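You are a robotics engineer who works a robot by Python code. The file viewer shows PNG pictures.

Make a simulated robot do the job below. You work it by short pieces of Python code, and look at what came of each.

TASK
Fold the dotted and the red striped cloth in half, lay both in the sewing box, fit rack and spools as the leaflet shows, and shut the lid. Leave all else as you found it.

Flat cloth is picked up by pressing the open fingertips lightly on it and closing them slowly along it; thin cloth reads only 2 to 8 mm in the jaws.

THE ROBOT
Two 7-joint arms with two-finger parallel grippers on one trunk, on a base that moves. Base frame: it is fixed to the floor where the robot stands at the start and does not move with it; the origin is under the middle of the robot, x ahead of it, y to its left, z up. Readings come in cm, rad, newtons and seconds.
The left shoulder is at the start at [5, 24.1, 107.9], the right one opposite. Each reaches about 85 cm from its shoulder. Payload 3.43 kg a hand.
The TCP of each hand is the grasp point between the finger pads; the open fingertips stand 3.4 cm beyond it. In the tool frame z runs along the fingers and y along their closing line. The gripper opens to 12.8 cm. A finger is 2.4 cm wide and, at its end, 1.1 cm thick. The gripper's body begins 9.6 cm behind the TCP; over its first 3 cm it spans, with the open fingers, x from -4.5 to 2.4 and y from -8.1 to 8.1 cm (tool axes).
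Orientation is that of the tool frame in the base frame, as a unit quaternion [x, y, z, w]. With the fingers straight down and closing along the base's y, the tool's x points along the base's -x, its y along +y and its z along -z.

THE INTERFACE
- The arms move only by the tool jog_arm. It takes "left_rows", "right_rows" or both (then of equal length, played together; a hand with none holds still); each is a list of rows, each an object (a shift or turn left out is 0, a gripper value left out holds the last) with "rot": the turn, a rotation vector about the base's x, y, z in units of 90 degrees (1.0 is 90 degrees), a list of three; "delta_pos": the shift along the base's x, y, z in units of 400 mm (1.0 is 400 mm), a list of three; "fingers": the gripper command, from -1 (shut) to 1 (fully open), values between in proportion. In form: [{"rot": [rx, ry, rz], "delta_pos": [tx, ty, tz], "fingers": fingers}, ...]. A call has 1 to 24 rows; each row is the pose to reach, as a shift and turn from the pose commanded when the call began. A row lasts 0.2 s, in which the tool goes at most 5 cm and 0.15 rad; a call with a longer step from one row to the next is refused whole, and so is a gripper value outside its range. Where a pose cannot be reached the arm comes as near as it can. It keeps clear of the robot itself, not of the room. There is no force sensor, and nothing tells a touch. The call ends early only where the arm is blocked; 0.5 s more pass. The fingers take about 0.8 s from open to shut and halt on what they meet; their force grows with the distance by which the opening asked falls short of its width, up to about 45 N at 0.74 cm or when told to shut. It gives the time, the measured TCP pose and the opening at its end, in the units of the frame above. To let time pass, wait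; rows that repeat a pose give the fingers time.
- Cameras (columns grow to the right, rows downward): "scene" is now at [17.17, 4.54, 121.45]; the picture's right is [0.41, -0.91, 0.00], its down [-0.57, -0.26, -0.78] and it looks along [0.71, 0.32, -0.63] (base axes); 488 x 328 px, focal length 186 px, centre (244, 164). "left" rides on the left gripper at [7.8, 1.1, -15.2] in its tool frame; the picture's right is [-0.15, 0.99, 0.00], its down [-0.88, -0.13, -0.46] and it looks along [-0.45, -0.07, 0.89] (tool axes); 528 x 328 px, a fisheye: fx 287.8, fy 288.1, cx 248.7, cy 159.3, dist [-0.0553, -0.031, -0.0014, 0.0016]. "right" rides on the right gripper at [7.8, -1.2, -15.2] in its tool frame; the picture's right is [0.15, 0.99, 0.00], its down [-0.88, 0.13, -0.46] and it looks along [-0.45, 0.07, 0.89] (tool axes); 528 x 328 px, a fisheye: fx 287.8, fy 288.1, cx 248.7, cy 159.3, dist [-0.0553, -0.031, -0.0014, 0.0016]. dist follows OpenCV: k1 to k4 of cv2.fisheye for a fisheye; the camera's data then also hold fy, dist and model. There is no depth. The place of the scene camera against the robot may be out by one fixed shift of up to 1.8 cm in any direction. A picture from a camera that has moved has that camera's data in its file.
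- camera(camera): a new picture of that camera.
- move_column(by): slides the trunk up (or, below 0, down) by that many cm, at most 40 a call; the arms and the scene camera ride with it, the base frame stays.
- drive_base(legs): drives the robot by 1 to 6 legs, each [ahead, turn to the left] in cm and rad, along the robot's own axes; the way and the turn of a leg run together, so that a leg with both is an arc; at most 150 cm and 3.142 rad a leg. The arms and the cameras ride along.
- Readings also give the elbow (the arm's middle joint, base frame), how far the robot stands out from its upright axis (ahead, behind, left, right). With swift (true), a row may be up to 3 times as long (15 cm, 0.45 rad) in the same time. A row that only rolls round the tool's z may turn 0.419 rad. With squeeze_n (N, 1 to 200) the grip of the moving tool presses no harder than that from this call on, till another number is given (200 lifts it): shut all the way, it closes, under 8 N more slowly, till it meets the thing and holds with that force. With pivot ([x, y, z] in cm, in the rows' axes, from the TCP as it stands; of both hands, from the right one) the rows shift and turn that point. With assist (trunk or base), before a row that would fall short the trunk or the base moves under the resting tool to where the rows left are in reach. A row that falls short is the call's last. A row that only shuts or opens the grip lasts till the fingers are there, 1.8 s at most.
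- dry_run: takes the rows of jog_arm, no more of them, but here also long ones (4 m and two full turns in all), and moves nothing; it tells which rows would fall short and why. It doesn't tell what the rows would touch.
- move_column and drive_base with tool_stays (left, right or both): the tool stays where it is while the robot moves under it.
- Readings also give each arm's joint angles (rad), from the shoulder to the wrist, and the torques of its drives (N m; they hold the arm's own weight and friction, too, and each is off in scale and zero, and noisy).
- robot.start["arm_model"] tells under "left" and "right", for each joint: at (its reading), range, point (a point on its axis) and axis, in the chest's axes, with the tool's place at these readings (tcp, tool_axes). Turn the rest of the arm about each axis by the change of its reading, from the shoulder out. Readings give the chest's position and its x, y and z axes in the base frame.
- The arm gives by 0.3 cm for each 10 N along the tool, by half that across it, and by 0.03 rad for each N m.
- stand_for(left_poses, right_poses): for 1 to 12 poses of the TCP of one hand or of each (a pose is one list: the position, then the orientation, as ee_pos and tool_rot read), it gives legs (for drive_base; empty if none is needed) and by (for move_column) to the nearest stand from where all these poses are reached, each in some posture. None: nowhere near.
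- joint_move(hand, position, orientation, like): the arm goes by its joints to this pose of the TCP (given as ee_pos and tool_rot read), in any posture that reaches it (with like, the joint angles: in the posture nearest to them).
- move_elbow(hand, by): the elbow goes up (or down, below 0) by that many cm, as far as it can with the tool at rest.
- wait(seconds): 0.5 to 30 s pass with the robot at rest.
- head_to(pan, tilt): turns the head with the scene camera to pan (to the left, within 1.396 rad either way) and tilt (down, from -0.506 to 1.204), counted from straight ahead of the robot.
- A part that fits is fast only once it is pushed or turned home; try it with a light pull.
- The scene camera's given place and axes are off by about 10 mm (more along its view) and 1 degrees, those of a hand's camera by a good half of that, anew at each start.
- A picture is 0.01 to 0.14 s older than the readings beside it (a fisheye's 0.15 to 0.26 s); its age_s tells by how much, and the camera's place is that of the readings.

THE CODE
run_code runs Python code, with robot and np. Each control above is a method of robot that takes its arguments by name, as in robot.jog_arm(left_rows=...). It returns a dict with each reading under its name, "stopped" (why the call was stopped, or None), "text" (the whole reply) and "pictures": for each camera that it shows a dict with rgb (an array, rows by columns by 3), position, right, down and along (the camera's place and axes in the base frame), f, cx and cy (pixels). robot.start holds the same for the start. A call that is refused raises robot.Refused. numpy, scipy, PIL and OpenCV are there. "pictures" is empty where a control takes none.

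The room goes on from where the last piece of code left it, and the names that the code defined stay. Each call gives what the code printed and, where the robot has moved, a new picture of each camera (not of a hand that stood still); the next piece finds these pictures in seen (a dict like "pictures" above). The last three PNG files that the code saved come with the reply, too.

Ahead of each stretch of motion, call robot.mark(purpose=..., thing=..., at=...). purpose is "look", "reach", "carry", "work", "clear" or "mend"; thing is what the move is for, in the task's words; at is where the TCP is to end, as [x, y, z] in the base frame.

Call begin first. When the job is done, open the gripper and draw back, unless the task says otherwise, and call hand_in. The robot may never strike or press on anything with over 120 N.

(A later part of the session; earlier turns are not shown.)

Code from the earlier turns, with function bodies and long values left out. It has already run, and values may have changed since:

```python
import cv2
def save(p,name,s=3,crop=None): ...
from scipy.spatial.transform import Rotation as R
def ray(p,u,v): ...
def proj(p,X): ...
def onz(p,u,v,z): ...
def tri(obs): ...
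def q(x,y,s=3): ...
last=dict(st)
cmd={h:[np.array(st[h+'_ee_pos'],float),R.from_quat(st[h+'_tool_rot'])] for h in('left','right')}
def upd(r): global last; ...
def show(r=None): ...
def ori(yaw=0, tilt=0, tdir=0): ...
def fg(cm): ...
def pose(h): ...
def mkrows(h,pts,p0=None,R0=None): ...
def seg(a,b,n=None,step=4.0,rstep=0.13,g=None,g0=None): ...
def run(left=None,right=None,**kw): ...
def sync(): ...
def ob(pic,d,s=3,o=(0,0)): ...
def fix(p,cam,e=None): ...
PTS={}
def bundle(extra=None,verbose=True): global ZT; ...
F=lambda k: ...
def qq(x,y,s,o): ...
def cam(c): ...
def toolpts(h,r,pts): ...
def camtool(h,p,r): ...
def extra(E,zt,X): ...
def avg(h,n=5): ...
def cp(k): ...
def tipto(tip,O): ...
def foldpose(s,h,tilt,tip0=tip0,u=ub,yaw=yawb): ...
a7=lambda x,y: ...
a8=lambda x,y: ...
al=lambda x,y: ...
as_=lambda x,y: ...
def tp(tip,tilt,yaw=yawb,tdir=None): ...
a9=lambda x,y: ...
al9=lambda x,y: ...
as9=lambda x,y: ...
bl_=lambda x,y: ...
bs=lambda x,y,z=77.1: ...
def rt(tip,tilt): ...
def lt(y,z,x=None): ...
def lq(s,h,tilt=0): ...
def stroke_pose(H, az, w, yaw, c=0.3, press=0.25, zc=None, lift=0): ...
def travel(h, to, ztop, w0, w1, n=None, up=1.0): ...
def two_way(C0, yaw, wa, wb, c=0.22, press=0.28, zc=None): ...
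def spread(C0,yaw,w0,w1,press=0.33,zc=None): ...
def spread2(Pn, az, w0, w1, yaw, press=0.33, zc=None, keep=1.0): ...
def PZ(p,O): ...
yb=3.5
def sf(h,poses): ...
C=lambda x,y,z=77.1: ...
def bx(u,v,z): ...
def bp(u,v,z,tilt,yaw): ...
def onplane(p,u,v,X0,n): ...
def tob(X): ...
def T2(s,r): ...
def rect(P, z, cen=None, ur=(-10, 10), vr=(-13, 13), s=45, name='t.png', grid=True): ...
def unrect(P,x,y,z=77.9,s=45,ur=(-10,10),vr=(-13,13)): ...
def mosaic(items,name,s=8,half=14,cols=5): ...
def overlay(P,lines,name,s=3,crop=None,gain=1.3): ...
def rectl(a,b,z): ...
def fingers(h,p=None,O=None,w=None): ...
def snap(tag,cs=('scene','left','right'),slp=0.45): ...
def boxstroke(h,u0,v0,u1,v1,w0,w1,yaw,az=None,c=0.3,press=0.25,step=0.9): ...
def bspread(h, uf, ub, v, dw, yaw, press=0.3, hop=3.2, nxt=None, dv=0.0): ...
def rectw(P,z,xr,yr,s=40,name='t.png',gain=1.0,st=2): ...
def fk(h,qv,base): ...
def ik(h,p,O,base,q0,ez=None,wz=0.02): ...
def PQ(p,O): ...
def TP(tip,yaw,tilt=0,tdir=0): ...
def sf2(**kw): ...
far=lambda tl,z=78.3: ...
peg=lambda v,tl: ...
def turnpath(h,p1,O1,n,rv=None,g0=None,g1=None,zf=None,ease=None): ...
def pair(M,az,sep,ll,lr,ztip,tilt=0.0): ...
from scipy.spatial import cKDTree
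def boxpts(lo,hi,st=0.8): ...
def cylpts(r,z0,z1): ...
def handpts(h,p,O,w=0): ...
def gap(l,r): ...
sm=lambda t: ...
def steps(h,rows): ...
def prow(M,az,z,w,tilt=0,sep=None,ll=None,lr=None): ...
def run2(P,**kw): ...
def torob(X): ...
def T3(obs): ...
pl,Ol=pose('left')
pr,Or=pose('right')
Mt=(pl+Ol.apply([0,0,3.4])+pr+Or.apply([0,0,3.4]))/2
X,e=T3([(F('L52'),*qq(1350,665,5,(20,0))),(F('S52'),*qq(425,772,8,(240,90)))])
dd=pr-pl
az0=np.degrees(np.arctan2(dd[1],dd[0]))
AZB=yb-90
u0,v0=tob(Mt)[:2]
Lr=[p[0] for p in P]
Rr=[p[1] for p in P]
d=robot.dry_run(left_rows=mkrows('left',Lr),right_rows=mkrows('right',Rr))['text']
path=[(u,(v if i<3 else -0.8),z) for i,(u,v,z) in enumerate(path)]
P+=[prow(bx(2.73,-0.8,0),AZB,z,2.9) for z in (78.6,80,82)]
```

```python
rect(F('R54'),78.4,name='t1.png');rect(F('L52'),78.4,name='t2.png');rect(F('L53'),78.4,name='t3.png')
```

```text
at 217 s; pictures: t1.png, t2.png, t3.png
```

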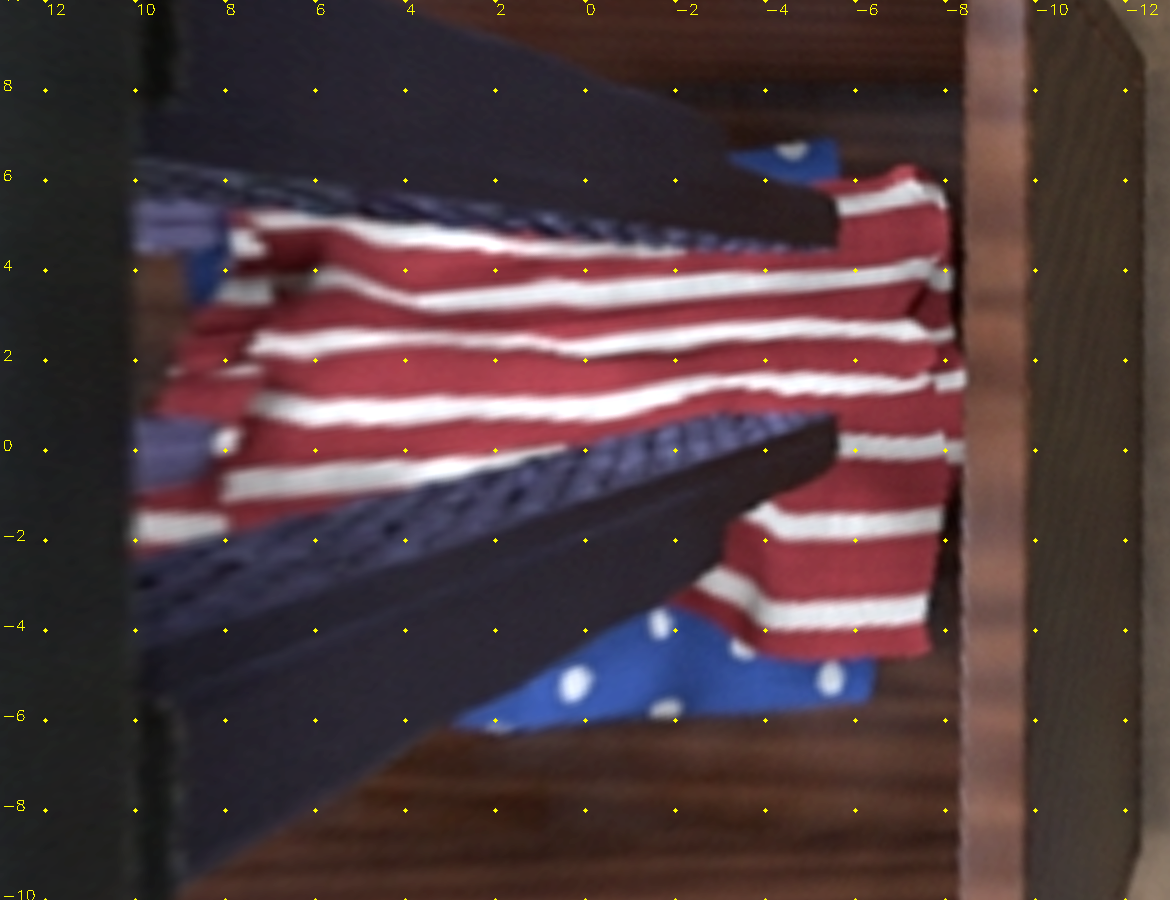

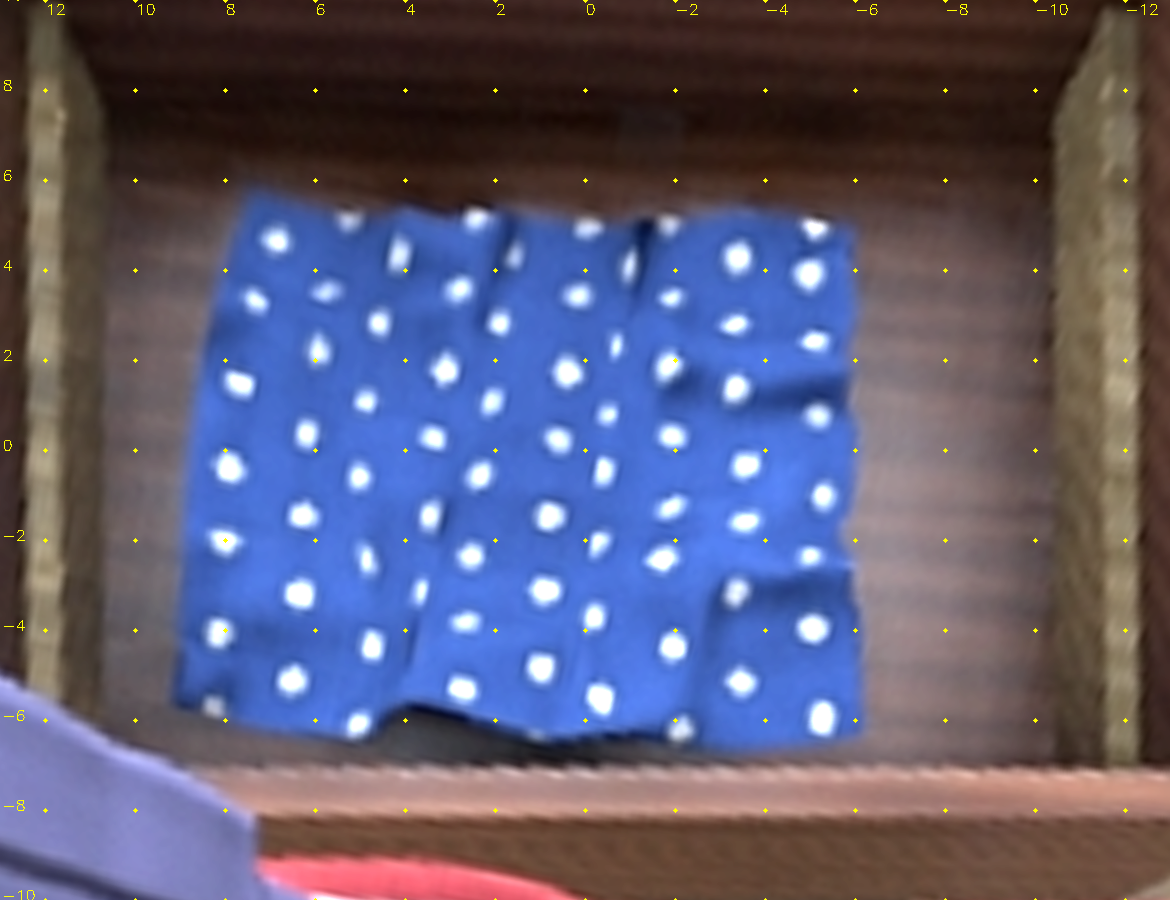

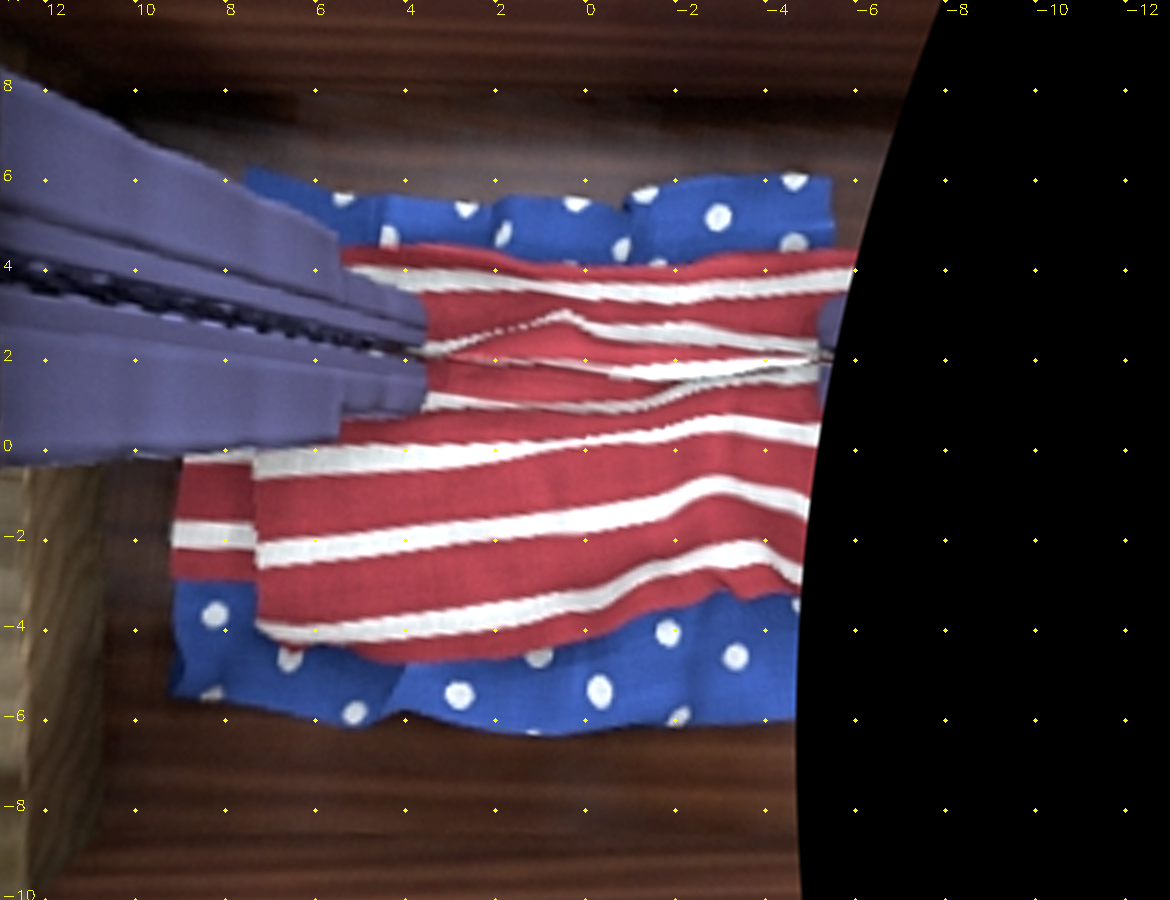

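```python
w0,w1=5.2,6.9
uc=lambda w:1.5-(w-w0)*0.35
P=[prow(bx(1.9,-0.8,0),AZB,81.2,4.4),prow(bx(1.5,-0.8,0),AZB,80.0,w0),prow(bx(1.5,-0.8,0),AZB,78.7,w0),prow(bx(1.5,-0.8,0),AZB,77.92,w0),prow(bx(1.5,-0.8,0),AZB,77.92,w0)]
P+=[prow(bx(uc(w),-0.8,0),AZB,77.92,w) for w in (5.75,6.35,6.9,6.9)]
P+=[prow(bx(uc(w1),-0.8,0),AZB,z,w1) for z in (78.6,80.2,82.5)]
robot.mark(purpose='work',thing='red striped cloth',at=P[-4][0][0].tolist())
run2(P); show()
snap('55')
rect(F('R55'),78.4,name='t1.png');rect(F('L55'),78.4,name='t2.png')
```

```text
t 219.8 stopped None base [34.7, 8.58, -0.252] chest [34.65, 8.9, 107.42]
left [89.97, 0.99, 86.2] z [ 0.02 -0.25 -0.97] y [-1.   -0.06 -0.01] open 6.94 q [1.777, 0.379, -1.852, 1.342, -1.251, 1.183, -0.368] elb [76.06, 33.39, 112.88] tq [14.13, 0.35, 6.3, -0.8, 0.15, -0.35, 0.06]
right [90.64, -10.86, 86.02] z [-0.    0.12 -0.99] y [-1.   -0.06 -0.01] open 6.9 q [1.639, 0.141, -1.649, 0.859, -1.365, 1.508, 1.974] elb [62.92, -25.48, 109.56] tq [17.68, 0.28, 5.23, 0.15, 0.15, -0.03, 0.07]
at 220 s; pictures: scene, right, left, t1.png, t2.png
```

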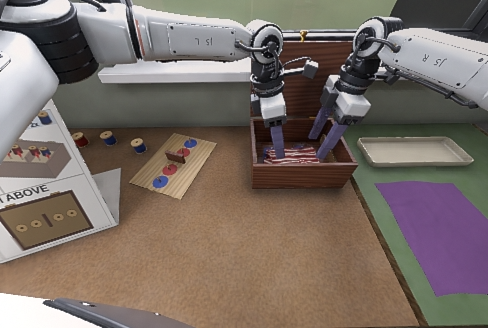

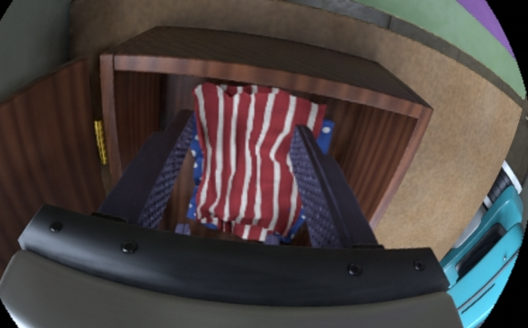

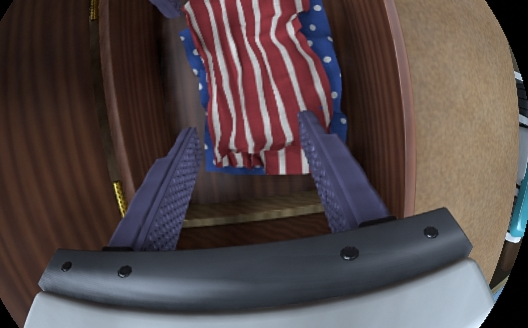

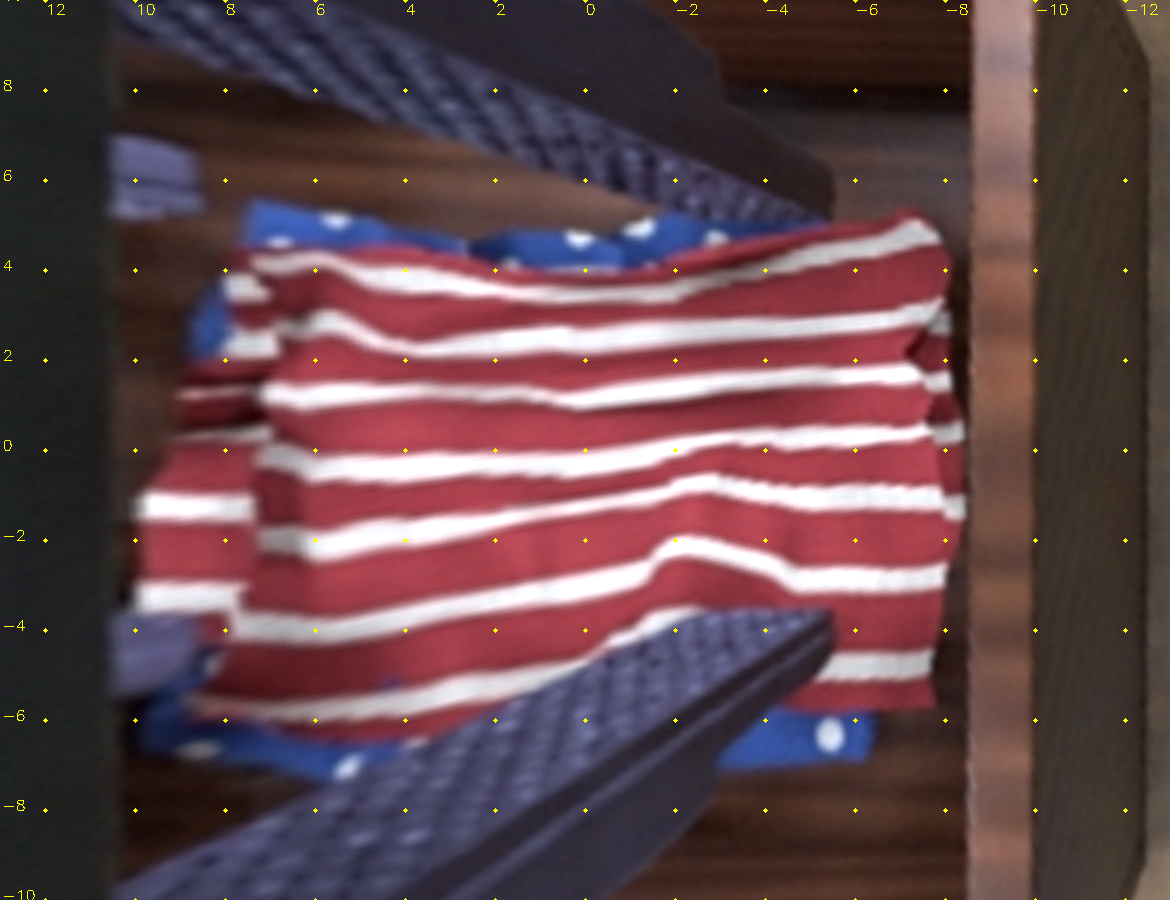

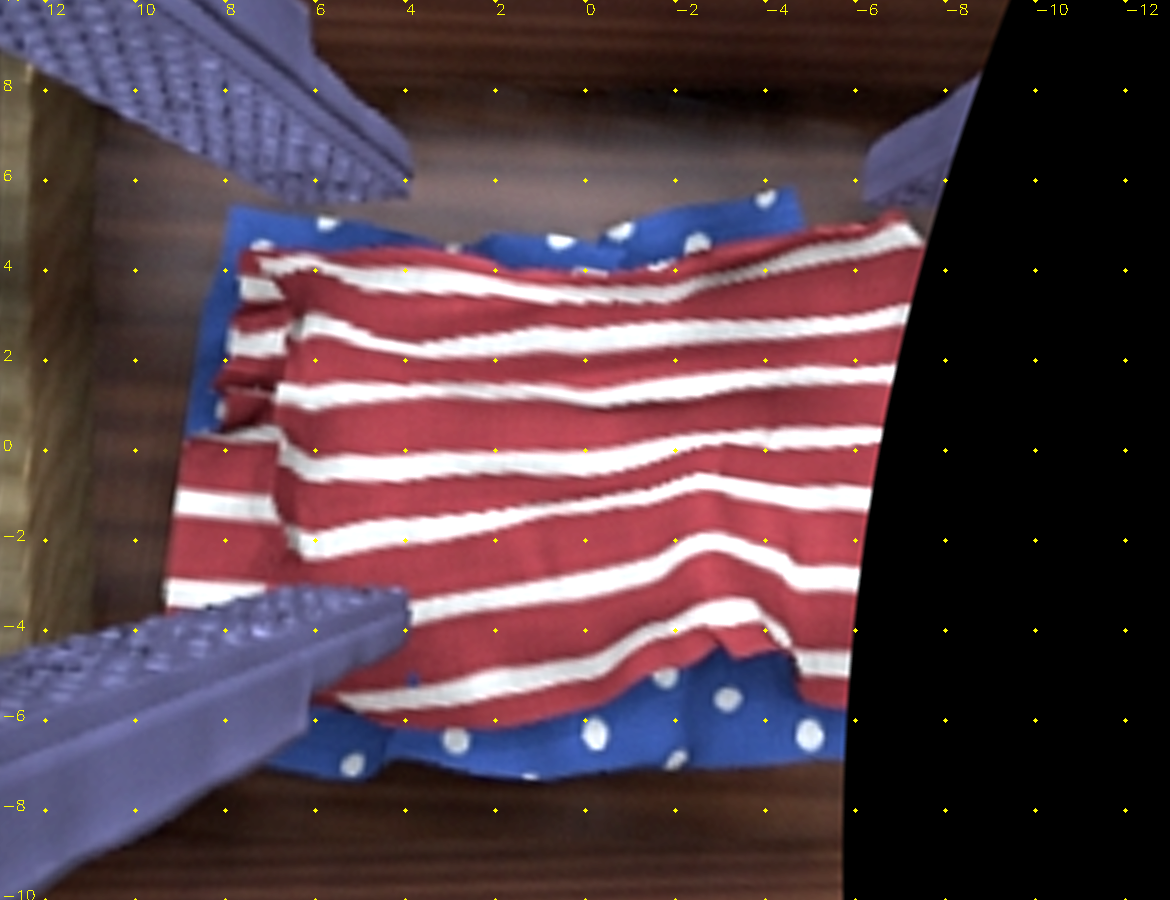

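```python
BASE=(34.65,8.9,np.degrees(-0.252),0.0)
LF=np.array([PTS['lf0'],PTS['lf4'],PTS['lf5'],PTS['lf1']])
LFP=np.array([(LF[0]*(1-a)+LF[1]*a)*(1-b)+(LF[3]*(1-a)+LF[2]*a)*b for a in np.linspace(0,1,60) for b in np.linspace(0,1,40)])
# back strut
LFT=cKDTree(LFP)
def segd(a,b): return LFT.query(np.linspace(a,b,30))[0].min()
def clear(h,p,O,q0,ez,base=None,w=5):
    qv,e,pts=ik(h,p,O,base or BASE,q0,ez)
    return dict(q=np.round(qv,2),e=round(e,2),elb=np.round(pts[3],1),wr=np.round(pts[5],1),up=round(segd(pts[1],pts[3]),1),fore=round(segd(pts[3],pts[5]),1),hand=round(LFT.query(handpts(h,p,O,w))[0].min(),1),reach=round(np.linalg.norm(pts[5]-pts[1]),1))
q0=np.array(last['left_joint angles'])
for ez in (112,118,124,135):
    print('rack',ez,clear('left',*TP([88.1,30.8,77.8],74),[2.1,.5,-2.2,1.6,-1,1,-1],ez))
SP=[np.array([93.33,44.35]),np.array([96.14,55.62]),np.array([95.58,65.72]),np.array([90.12,78.21])]
for i,c in enumerate(SP):
    az=np.degrees(np.arctan2(c[1]-31,c[0]-45.5))
    for tl in (0,12,20,26):
        print(i,tl,round(az),clear('left',*TP([*c,78.0],az+180,tl,az),[2.1,.6,-2.6,1.2,-.5,1,0],135))
```

```text
rack 112 {'q': array([ 1.89,  1.04, -2.08,  1.73, -1.44,  1.32, -0.97]), 'e': np.float64(0.0), 'elb': array([ 68.,  52., 112.]), 'wr': array([ 88.1,  30.8, 104.8]), 'up': np.float64(12.7), 'fore': np.float64(7.0), 'hand': np.float64(9.5), 'reach': np.float64(42.7)}
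rack 118 {'q': array([ 2.19,  0.89, -2.53,  1.73, -1.23,  1.09, -1.03]), 'e': np.float64(0.0), 'elb': array([ 68.4,  49.2, 118. ]), 'wr': array([ 88.1,  30.8, 104.8]), 'up': np.float64(17.8), 'fore': np.float64(9.7), 'hand': np.float64(9.5), 'reach': np.float64(42.7)}
rack 124 {'q': array([ 2.21,  0.87, -2.57,  1.73, -1.21,  1.07, -1.04]), 'e': np.float64(0.0), 'elb': array([ 68.4,  48.9, 118.6]), 'wr': array([ 88.1,  30.8, 104.8]), 'up': np.float64(18.3), 'fore': np.float64(9.9), 'hand': np.float64(9.5), 'reach': np.float64(42.7)}
rack 135 {'q': array([ 2.21,  0.87, -2.57,  1.73, -1.21,  1.07, -1.04]), 'e': np.float64(0.0), 'elb': array([ 68.4,  48.9, 118.6]), 'wr': array([ 88.1,  30.8, 104.8]), 'up': np.float64(18.3), 'fore': np.float64(9.9), 'hand': np.float64(9.5), 'reach': np.float64(42.7)}
0 0 16 {'q': array([ 2.16,  1.04, -2.57,  1.37, -1.17,  1.19,  0.64]), 'e': np.float64(0.0), 'elb': array([ 66.4,  52.6, 115.4]), 'wr': array([ 93.3,  44.3, 105. ]), 'up': np.float64(16.0), 'fore': np.float64(6.2), 'hand': np.float64(6.1), 'reach': np.float64(49.7)}
0 12 16 {'q': array([ 2.27,  1.2 , -2.57,  1.66, -1.53,  1.09,  0.89]), 'e': np.float64(0.01), 'elb': array([ 62.7,  56. , 114. ]), 'wr': array([ 87.9,  42.8, 104.4]), 'up': np.float64(16.4), 'fore': np.float64(3.4), 'hand': np.float64(1.1), 'reach': np.float64(44.1)}
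0 20 16 {'q': array([ 2.3 ,  1.31, -2.57,  1.82, -1.78,  1.07,  1.06]), 'e': np.float64(0.01), 'elb': array([ 60.5,  57.8, 112.3]), 'wr': array([ 84.4,  41.9, 103.4]), 'up': np.float64(16.4), 'fore': np.float64(1.6), 'hand': np.float64(0.2), 'reach': np.float64(40.6)}
0 26 16 {'q': array([ 2.31,  1.38, -2.57,  1.92, -1.98,  1.06,  1.17]), 'e': np.float64(0.01), 'elb': array([ 59.1,  58.7, 110.9]), 'wr': array([ 81.9,  41.2, 102.3]), 'up': np.float64(16.5), 'fore': np.float64(2.4), 'hand': np.float64(0.2), 'reach': np.float64(38.2)}
1 0 26 {'q': array([ 2.02,  1.03, -2.57,  0.93, -1.  ,  1.26,  0.39]), 'e': np.float64(0.0), 'elb': array([ 67.4,  52.2, 113.3]), 'wr': array([ 96.1,  55.6, 105. ]), 'up': np.float64(13.9), 'fore': np.float64(6.6), 'hand': np.float64(11.9), 'reach': np.float64(56.3)}
1 12 26 {'q': array([ 2.21,  1.23, -2.57,  1.31, -1.41,  1.1 ,  0.69]), 'e': np.float64(0.01), 'elb': array([ 62.4,  56.5, 112.9]), 'wr': array([ 91.1,  53.2, 104.4]), 'up': np.float64(15.7), 'fore': np.float64(4.9), 'hand': np.float64(6.2), 'reach': np.float64(50.8)}
1 20 26 {'q': array([ 2.29,  1.36, -2.57,  1.51, -1.68,  1.05,  0.87]), 'e': np.float64(0.01), 'elb': array([ 59.6,  58.4, 111.2]), 'wr': array([ 87.8,  51.6, 103.4]), 'up': np.float64(16.3), 'fore': np.float64(2.7), 'hand': np.float64(2.2), 'reach': np.float64(47.2)}
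1 26 26 {'q': array([ 2.32,  1.44, -2.57,  1.63, -1.88,  1.03,  0.99]), 'e': np.float64(0.01), 'elb': array([ 57.8,  59.5, 109.7]), 'wr': array([ 85.5,  50.4, 102.3]), 'up': np.float64(16.6), 'fore': np.float64(0.9), 'hand': np.float64(0.2), 'reach': np.float64(44.8)}
2 0 35 {'q': array([ 1.7 ,  0.95, -2.57,  0.31, -0.69,  1.41,  0.1 ]), 'e': np.float64(0.06), 'elb': array([ 70. ,  50. , 108.3]), 'wr': array([ 95.5,  65.7, 105. ]), 'up': np.float64(9.6), 'fore': np.float64(4.0), 'hand': np.float64(15.4), 'reach': np.float64(60.9)}
2 12 35 {'q': array([ 2.14,  1.25, -2.57,  1.  , -1.28,  1.11,  0.51]), 'e': np.float64(0.0), 'elb': array([ 62.4,  56.7, 111.9]), 'wr': array([ 91. ,  62.5, 104.4]), 'up': np.float64(15.1), 'fore': np.float64(4.9), 'hand': np.float64(9.8), 'reach': np.float64(55.4)}
2 20 35 {'q': array([ 2.27,  1.4 , -2.57,  1.25, -1.6 ,  1.05,  0.71]), 'e': np.float64(0.01), 'elb': array([ 58.8,  59. , 110.3]), 'wr': array([ 88. ,  60.5, 103.4]), 'up': np.float64(16.3), 'fore': np.float64(3.0), 'hand': np.float64(5.6), 'reach': np.float64(51.9)}
2 26 35 {'q': array([ 2.34,  1.51, -2.57,  1.39, -1.83,  1.03,  0.84]), 'e': np.float64(0.01), 'elb': array([ 56.4,  60.1, 108.4]), 'wr': array([ 85.9,  59. , 102.3]), 'up': np.float64(16.9), 'fore': np.float64(1.2), 'hand': np.float64(2.5), 'reach': np.float64(49.4)}
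3 0 47 {'q': array([ 1.6 ,  1.1 , -2.55,  0.13, -0.63,  1.41,  0.04]), 'e': np.float64(3.04), 'elb': array([ 66.8,  53.6, 106.3]), 'wr': array([ 87.5,  75.4, 105.1]), 'up': np.float64(9.9), 'fore': np.float64(2.4), 'hand': np.float64(15.5), 'reach': np.float64(61.1)}
3 12 47 {'q': array([ 2.  ,  1.29, -2.57,  0.61, -1.07,  1.15,  0.28]), 'e': np.float64(0.01), 'elb': array([ 62. ,  57.2, 109.9]), 'wr': array([ 86.3,  74.1, 104.4]), 'up': np.float64(14.2), 'fore': np.float64(4.0), 'hand': np.float64(10.2), 'reach': np.float64(59.4)}
3 20 47 {'q': array([ 2.32,  1.51, -2.57,  0.97, -1.58,  1.09,  0.54]), 'e': np.float64(0.01), 'elb': array([ 56.4,  60.1, 108.3]), 'wr': array([ 83.8,  71.5, 103.4]), 'up': np.float64(16.8), 'fore': np.float64(2.1), 'hand': np.float64(6.3), 'reach': np.float64(55.9)}
3 26 47 {'q': array([-0.77,  2.24, -0.68,  1.15, -0.  ,  0.43,  0.  ]), 'e': np.float64(0.01), 'elb': array([ 65.1,  51.8, 119.7]), 'wr': array([ 82. ,  69.6, 102.3]), 'up': np.float64(20.2), 'fore': np.float64(5.5), 'hand': np.float64(3.3), 'reach': np.float64(53.4)}
at 220 s; pictures: none, as the robot has not moved
```

```python
def best(c,base,z=78.0,tls=(0,8,14,20,26),tds=(30,50,70,90,110),h='left',q0=[2.1,.9,-2.5,1.0,-1,1,0],ez=150):
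    out=[]
    for tl in tls:
        for td in (tds if tl else (50,)):
            r=clear(h,*TP([*c,z],td+180,tl,td),q0,ez,base)
            if r['e']<0.1 and r['q'][3]>0.35 and r['q'][0]>0: out.append((min(r['fore'],r['hand']+3,r['up']-2),tl,td,r))
    out.sort(key=lambda x:-x[0]);return out[:2]
for base in [BASE[:3]+(8,),BASE[:3]+(15,),(37,11.5,0,15)]:
    print(base)
    for i,c in enumerate(SP):
        for o in best(c,base): print(i,o[:3],o[3]['q'],o[3]['elb'],o[3]['wr'],o[3]['fore'],o[3]['hand'],o[3]['reach'])
```

```text
(34.65, 8.9, np.float64(-14.438536437296746), 8)
0 (np.float64(11.4), 26, 110) [ 1.79  0.65 -2.57  1.14 -1.27  1.27  2.5 ] [ 74.3  42.  119.4] [ 97.4  33.2 102.3] 11.4 11.2 53.6
0 (np.float64(10.6), 26, 90) [ 1.87  0.73 -2.57  1.38 -1.5   1.18  2.39] [ 72.9  44.6 120.8] [ 93.3  32.5 102.3] 10.6 9.8 49.6
1 (np.float64(9.2), 0, 50) [ 1.79  0.98 -2.57  0.85 -0.88  1.09  0.75] [ 69.3  50.8 117.8] [ 96.1  55.6 105. ] 9.2 11.9 57.2
1 (np.float64(9.2), 8, 110) [ 1.78  0.92 -2.57  0.87 -1.01  1.12  1.94] [ 70.5  49.3 117.9] [ 97.4  52.1 104.7] 9.2 11.6 57.0
2 (np.float64(8.4), 8, 50) [ 1.75  1.08 -2.57  0.74 -0.93  1.    0.61] [ 67.3  53.1 116.7] [ 93.1  62.8 104.7] 8.4 12.1 58.3
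2 (np.float64(8.4), 8, 70) [ 1.71  1.03 -2.57  0.68 -0.91  1.05  0.96] [ 68.4  52.  116.2] [ 94.3  62.2 104.7] 8.4 12.9 58.9
3 (np.float64(6.5), 14, 70) [ 1.61  1.17 -2.57  0.51 -0.84  0.98  0.7 ] [ 65.3  54.9 114.3] [ 87.9  72.  104.2] 6.5 10.9 60.0
3 (np.float64(6.5), 20, 90) [ 1.61  1.11 -2.57  0.55 -1.04  0.99  1.22] [ 66.6  53.8 114.4] [ 90.1  68.9 103.4] 6.5 11.6 59.8
(34.65, 8.9, np.float64(-14.438536437296746), 15)
0 (np.float64(13.1), 26, 110) [ 1.6   0.58 -2.57  0.98 -1.23  1.16  2.48] [ 75.3  39.8 121.6] [ 97.4  33.2 102.3] 13.1 11.2 55.7
0 (np.float64(12.2), 26, 90) [ 1.68  0.66 -2.57  1.24 -1.5   1.05  2.41] [ 74.4  42.3 123.5] [ 93.3  32.5 102.3] 12.2 9.8 51.9
1 (np.float64(10.4), 0, 50) [ 1.54  0.88 -2.57  0.67 -0.67  0.99  0.64] [ 71.1  48.4 120.1] [ 96.1  55.6 105. ] 10.4 11.9 58.9
1 (np.float64(10.4), 8, 90) [ 1.6   0.88 -2.57  0.82 -0.95  0.93  1.59] [ 71.3  48.2 121.4] [ 96.1  51.8 104.7] 10.4 10.4 57.5
2 (np.float64(9.6), 14, 70) [ 1.53  0.98 -2.57  0.71 -0.95  0.83  1.08] [ 69.4  50.7 120.1] [ 93.3  59.6 104.2] 9.6 10.8 58.6
2 (np.float64(9.4), 8, 30) [ 1.45  0.99 -2.57  0.54 -0.58  0.89  0.07] [ 68.9  51.1 118.7] [ 92.3  63.8 104.7] 9.4 11.7 59.8
3 (np.float64(7.6), 20, 70) [ 1.4   1.11 -2.57  0.56 -0.82  0.72  0.82] [ 66.   54.  118.4] [ 86.9  69.5 103.4] 7.6 8.6 59.7
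3 (np.float64(7.1), 20, 50) [ 1.46  1.21 -2.57  0.67 -0.76  0.62  0.38] [ 63.9  55.8 119.5] [ 84.2  71.1 103.4] 7.1 6.5 58.9
(37, 11.5, 0, 15)
0 (np.float64(12.0), 26, 110) [ 1.49  0.14 -2.57  0.66 -1.1   1.25  2.37] [ 72.6  38.9 118.4] [ 97.3  33.2 102.3] 12.0 11.2 59.0
0 (np.float64(11.8), 26, 90) [ 1.61  0.23 -2.57  1.02 -1.32  1.08  2.32] [ 72.5  41.5 122. ] [ 93.3  32.5 102.3] 11.8 9.8 55.2
1 (np.float64(9.6), 8, 50) [ 1.6   0.56 -2.57  0.84 -0.92  0.84  0.96] [ 68.9  51.1 121.7] [ 93.7  52.7 104.7] 9.6 8.5 57.3
1 (np.float64(9.6), 8, 70) [ 1.57  0.51 -2.57  0.76 -0.9   0.91  1.29] [ 69.5  49.9 120.9] [ 94.8  52.1 104.7] 9.6 9.3 58.1
2 (np.float64(9.1), 14, 50) [ 1.55  0.67 -2.57  0.74 -0.93  0.77  0.8 ] [ 66.9  54.1 120.4] [ 91.4  60.7 104.2] 9.1 9.4 58.3
2 (np.float64(8.9), 14, 30) [ 1.57  0.73 -2.57  0.79 -0.85  0.7   0.37] [ 65.8  55.5 120.8] [ 89.9  62.4 104.2] 8.9 8.7 57.9
3 (np.float64(7.6), 20, 70) [ 1.47  0.79 -2.57  0.6  -0.97  0.76  0.99] [ 64.2  56.9 118.6] [ 86.9  69.5 103.4] 7.6 8.6 59.4
3 (np.float64(7.3), 14, 50) [ 1.39  0.79 -2.57  0.4  -0.59  0.85  0.32] [ 63.9  56.8 116.7] [ 85.9  73.2 104.2] 7.3 9.4 60.6
at 220 s; pictures: none, as the robot has not moved
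```

```python
print(last['trunk travel left (down, up)'])
for z in (140,146,150,153,156):
    print(z,robot.stand_for(left_poses=[PQ(np.array([65.,26,z]),ori(60))],right_poses=[PQ(np.array([53.,-20,z]),ori(-60))]).get('text'))
```

```text
[-24.6, 15.5]
140 legs: None
by: None
146 legs: None
by: None
150 legs: None
by: None
153 legs: None
by: None
156 legs: None
by: None
at 220 s; pictures: scene
```

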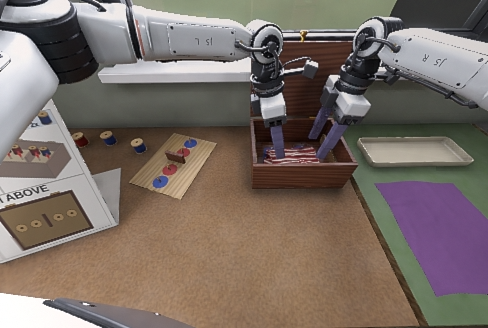

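```python
Oup=R.from_euler('y',20,degrees=True)
for z in (170,180,186,190,194,198):
    print(z,robot.stand_for(left_poses=[PQ(np.array([68.,26,z]),Oup)],right_poses=[PQ(np.array([56.,-20,z]),Oup)]).get('text').replace('\n',' '))
```

```text
170 legs: [] by: 0.0
180 legs: [] by: 10.0
186 legs: [] by: 10.0
190 legs: [] by: 10.0
194 legs: [] by: 10.0
198 legs: None by: None
at 220 s; pictures: scene
```

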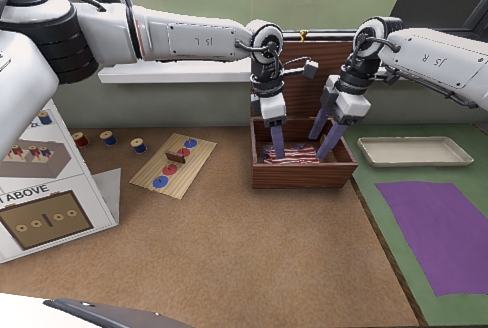

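```python
robot.mark(purpose='clear',thing='red striped cloth',at=(cmd['left'][0]+[0,0,15]).tolist())
r=upd(robot.move_column(by=15)); show(); sync(); print(last['trunk travel left (down, up)'])
snap('56')
save(F('S56'),'s.png',3);save(F('L56'),'l.png',3);rect(F('L56'),78.7,name='t2.png')
```

```text
t 222.4 stopped None base [34.71, 8.58, -0.252] chest [34.64, 8.91, 122.22]
left [89.88, 0.97, 100.92] z [ 0.01 -0.25 -0.97] y [-1.   -0.06  0.  ] open 6.94 q [1.791, 0.372, -1.871, 1.337, -1.227, 1.178, -0.375] elb [75.73, 33.25, 128.15] tq [14.87, 1.29, 6.5, -0.83, 0.17, -0.26, 0.14]
right [90.67, -10.91, 100.92] z [-0.    0.12 -0.99] y [-1.   -0.06 -0.01] open 6.9 q [1.653, 0.136, -1.676, 0.852, -1.339, 1.503, 1.97] elb [62.93, -25.22, 124.62] tq [18.78, 1.46, 5.43, 0.27, 0.17, 0.04, 0.08]
[-39.6, 0.5]
at 222 s; pictures: scene, right, left, s.png, l.png, t2.png
```

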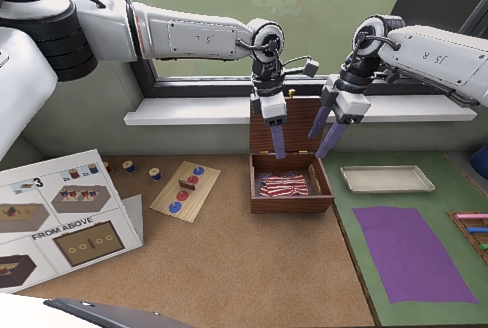

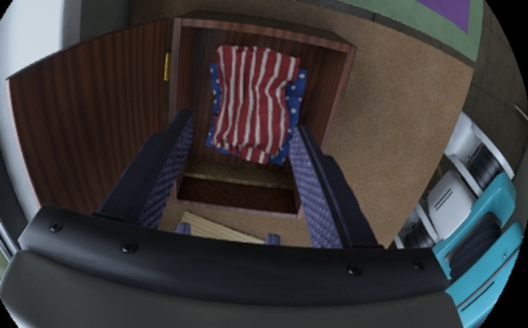

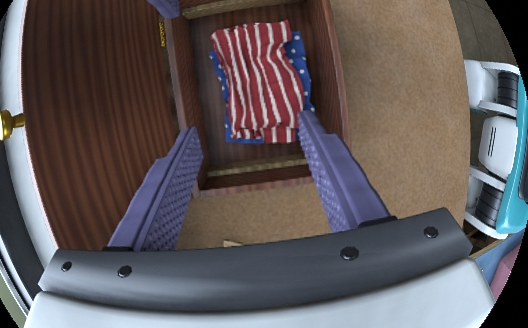

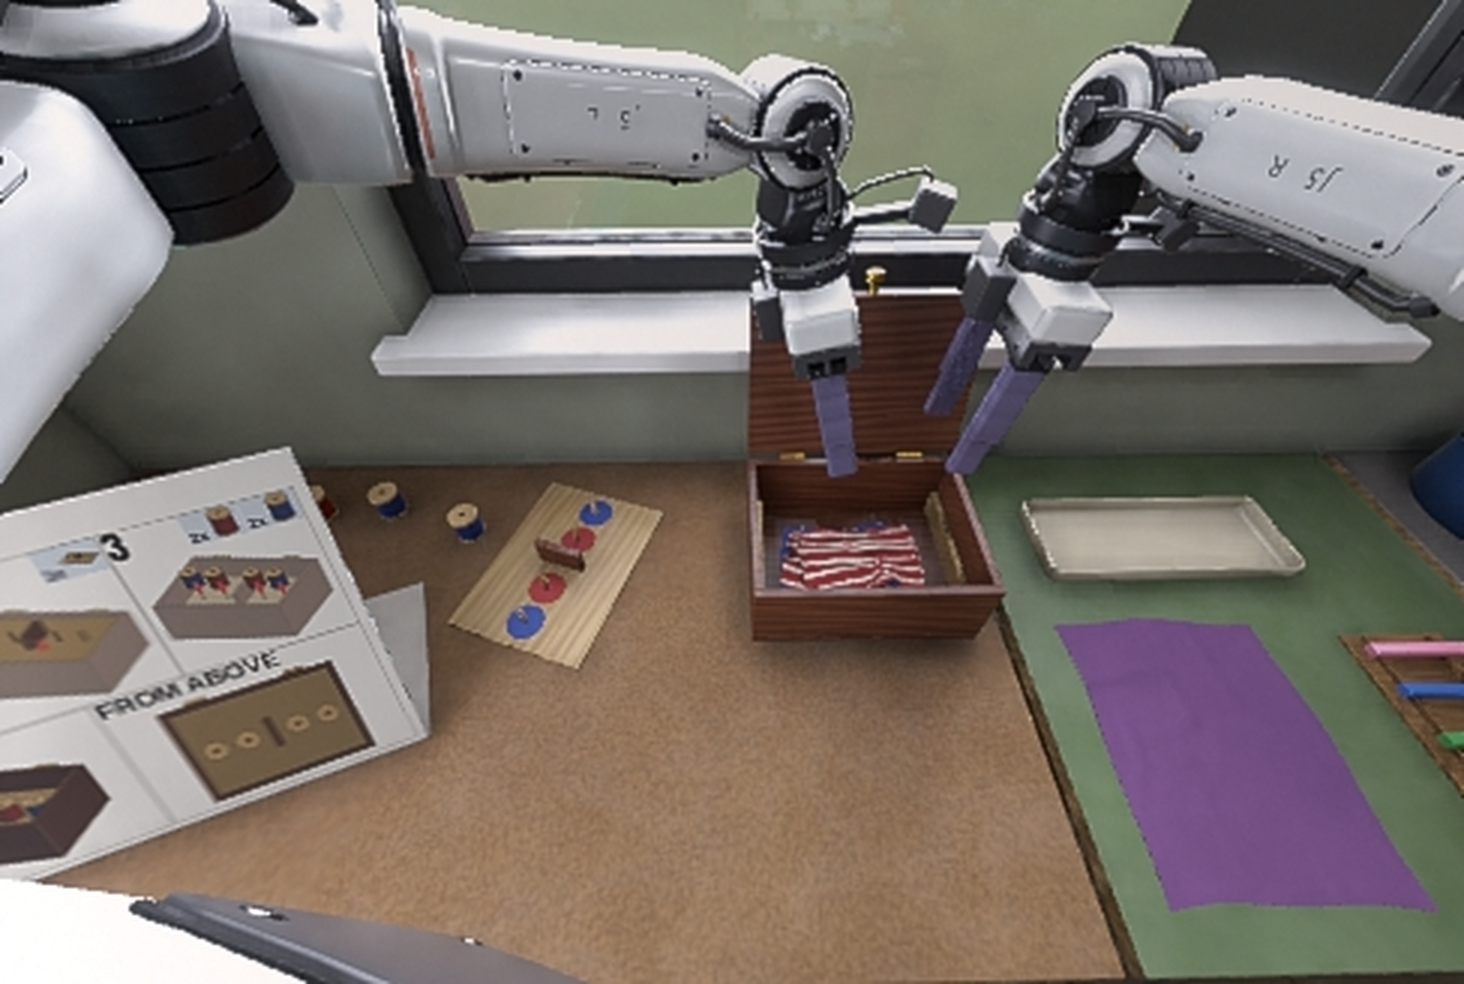

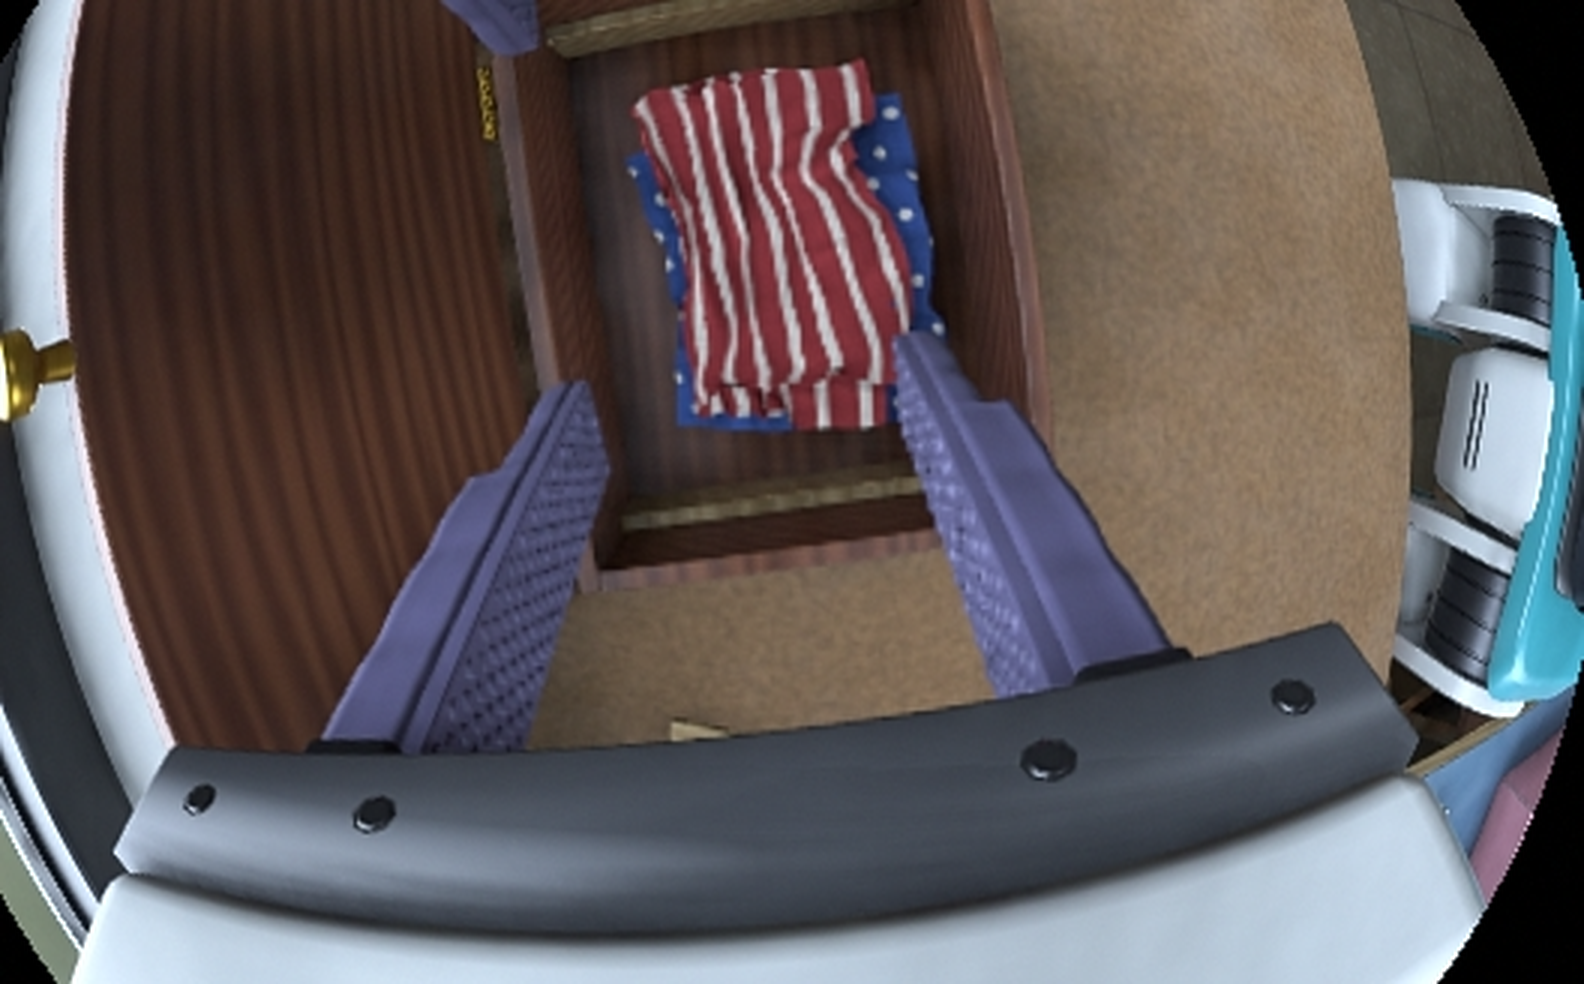

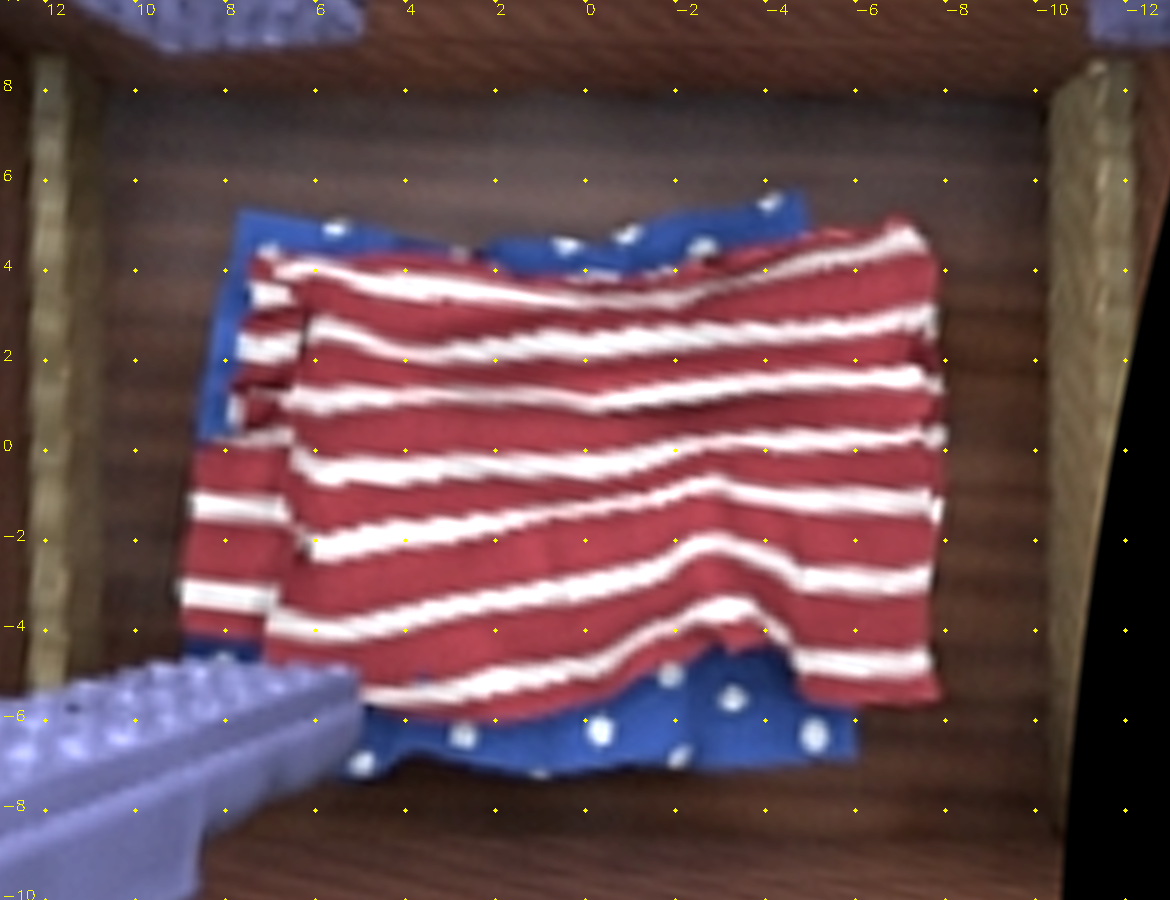

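```python
BASE=(34.65,8.9,np.degrees(-0.252),14.75)
def rectraw(P,z,xr,yr,s=20):
    xs=np.arange(xr[1],xr[0],-1/s);ys=np.arange(yr[1],yr[0],-1/s)
    Y,X=np.meshgrid(ys,xs)
    m=proj(P,np.stack([X,Y,np.full_like(X,z)],-1).reshape(-1,3)).reshape(*X.shape,2).astype(np.float32)
    return cv2.remap(np.asarray(P['rgb']),m[...,0],m[...,1],cv2.INTER_CUBIC),X,Y
def discs(P,z,xr,yr):
    im,X,Y=rectraw(P,z,xr,yr);im=im.astype(float);r,g,b=im[...,0],im[...,1],im[...,2]
    out=[]
    for nm,m in (('b',(b>r+15)&(b>g+10)),('r',(r>g*1.7)&(r>70))):
        m=cv2.morphologyEx(m.astype(np.uint8),cv2.MORPH_OPEN,np.ones((5,5)));m=cv2.morphologyEx(m,cv2.MORPH_CLOSE,np.ones((13,13)))
        cs,_=cv2.findContours(m,cv2.RETR_EXTERNAL,cv2.CHAIN_APPROX_NONE)
        for c in cs:
            if cv2.contourArea(c)<2000: continue
            hull=cv2.convexHull(c);(x,y),rad=cv2.minEnclosingCircle(c)
            out.append((nm,round(xr[1]-x/20,2),round(yr[1]-y/20,2),round(rad/20,2),round(cv2.contourArea(hull)/(np.pi*rad*rad),2)))
    return sorted(out,key=lambda t:t[1])
for k in ('R51','L51','L50','R50','S52','S56'):
    print(k,discs(F(k),77.1,(74,102),(22,39)))
rectw(F('R51'),77.1,(72,104),(16,50),s=32,name='t1.png');rectw(F('L51'),77.1,(72,104),(16,50),s=32,name='t2.png')
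```

```text
R51 [('r', 94.97, 21.28, 2.12, 0.93), ('b', 96.28, 16.86, 2.17, 0.98)]
L51 [('r', 90.15, 15.65, 6.03, 0.31), ('r', 92.44, 28.47, 2.06, 0.66), ('r', 94.56, 21.42, 2.07, 0.96), ('b', 95.89, 17.03, 2.19, 0.97)]
L50 [('b', 91.3, 32.85, 2.17, 0.73), ('r', 94.7, 21.46, 2.07, 0.93), ('b', 96.03, 17.07, 2.21, 0.96)]
R50 [('r', 94.99, 21.32, 2.08, 0.93), ('b', 96.33, 16.93, 2.16, 0.98)]
S52 [('b', 91.65, 33.53, 2.08, 0.94), ('r', 92.97, 29.2, 2.1, 0.77), ('r', 95.13, 21.99, 2.1, 0.95), ('b', 96.45, 17.54, 2.14, 0.95)]
S56 [('b', 91.73, 33.41, 2.05, 0.93), ('r', 93.1, 28.95, 2.07, 0.81), ('r', 95.2, 21.92, 2.1, 0.92), ('b', 96.51, 17.44, 2.12, 0.95)]
at 222 s; pictures: t1.png, t2.png
```

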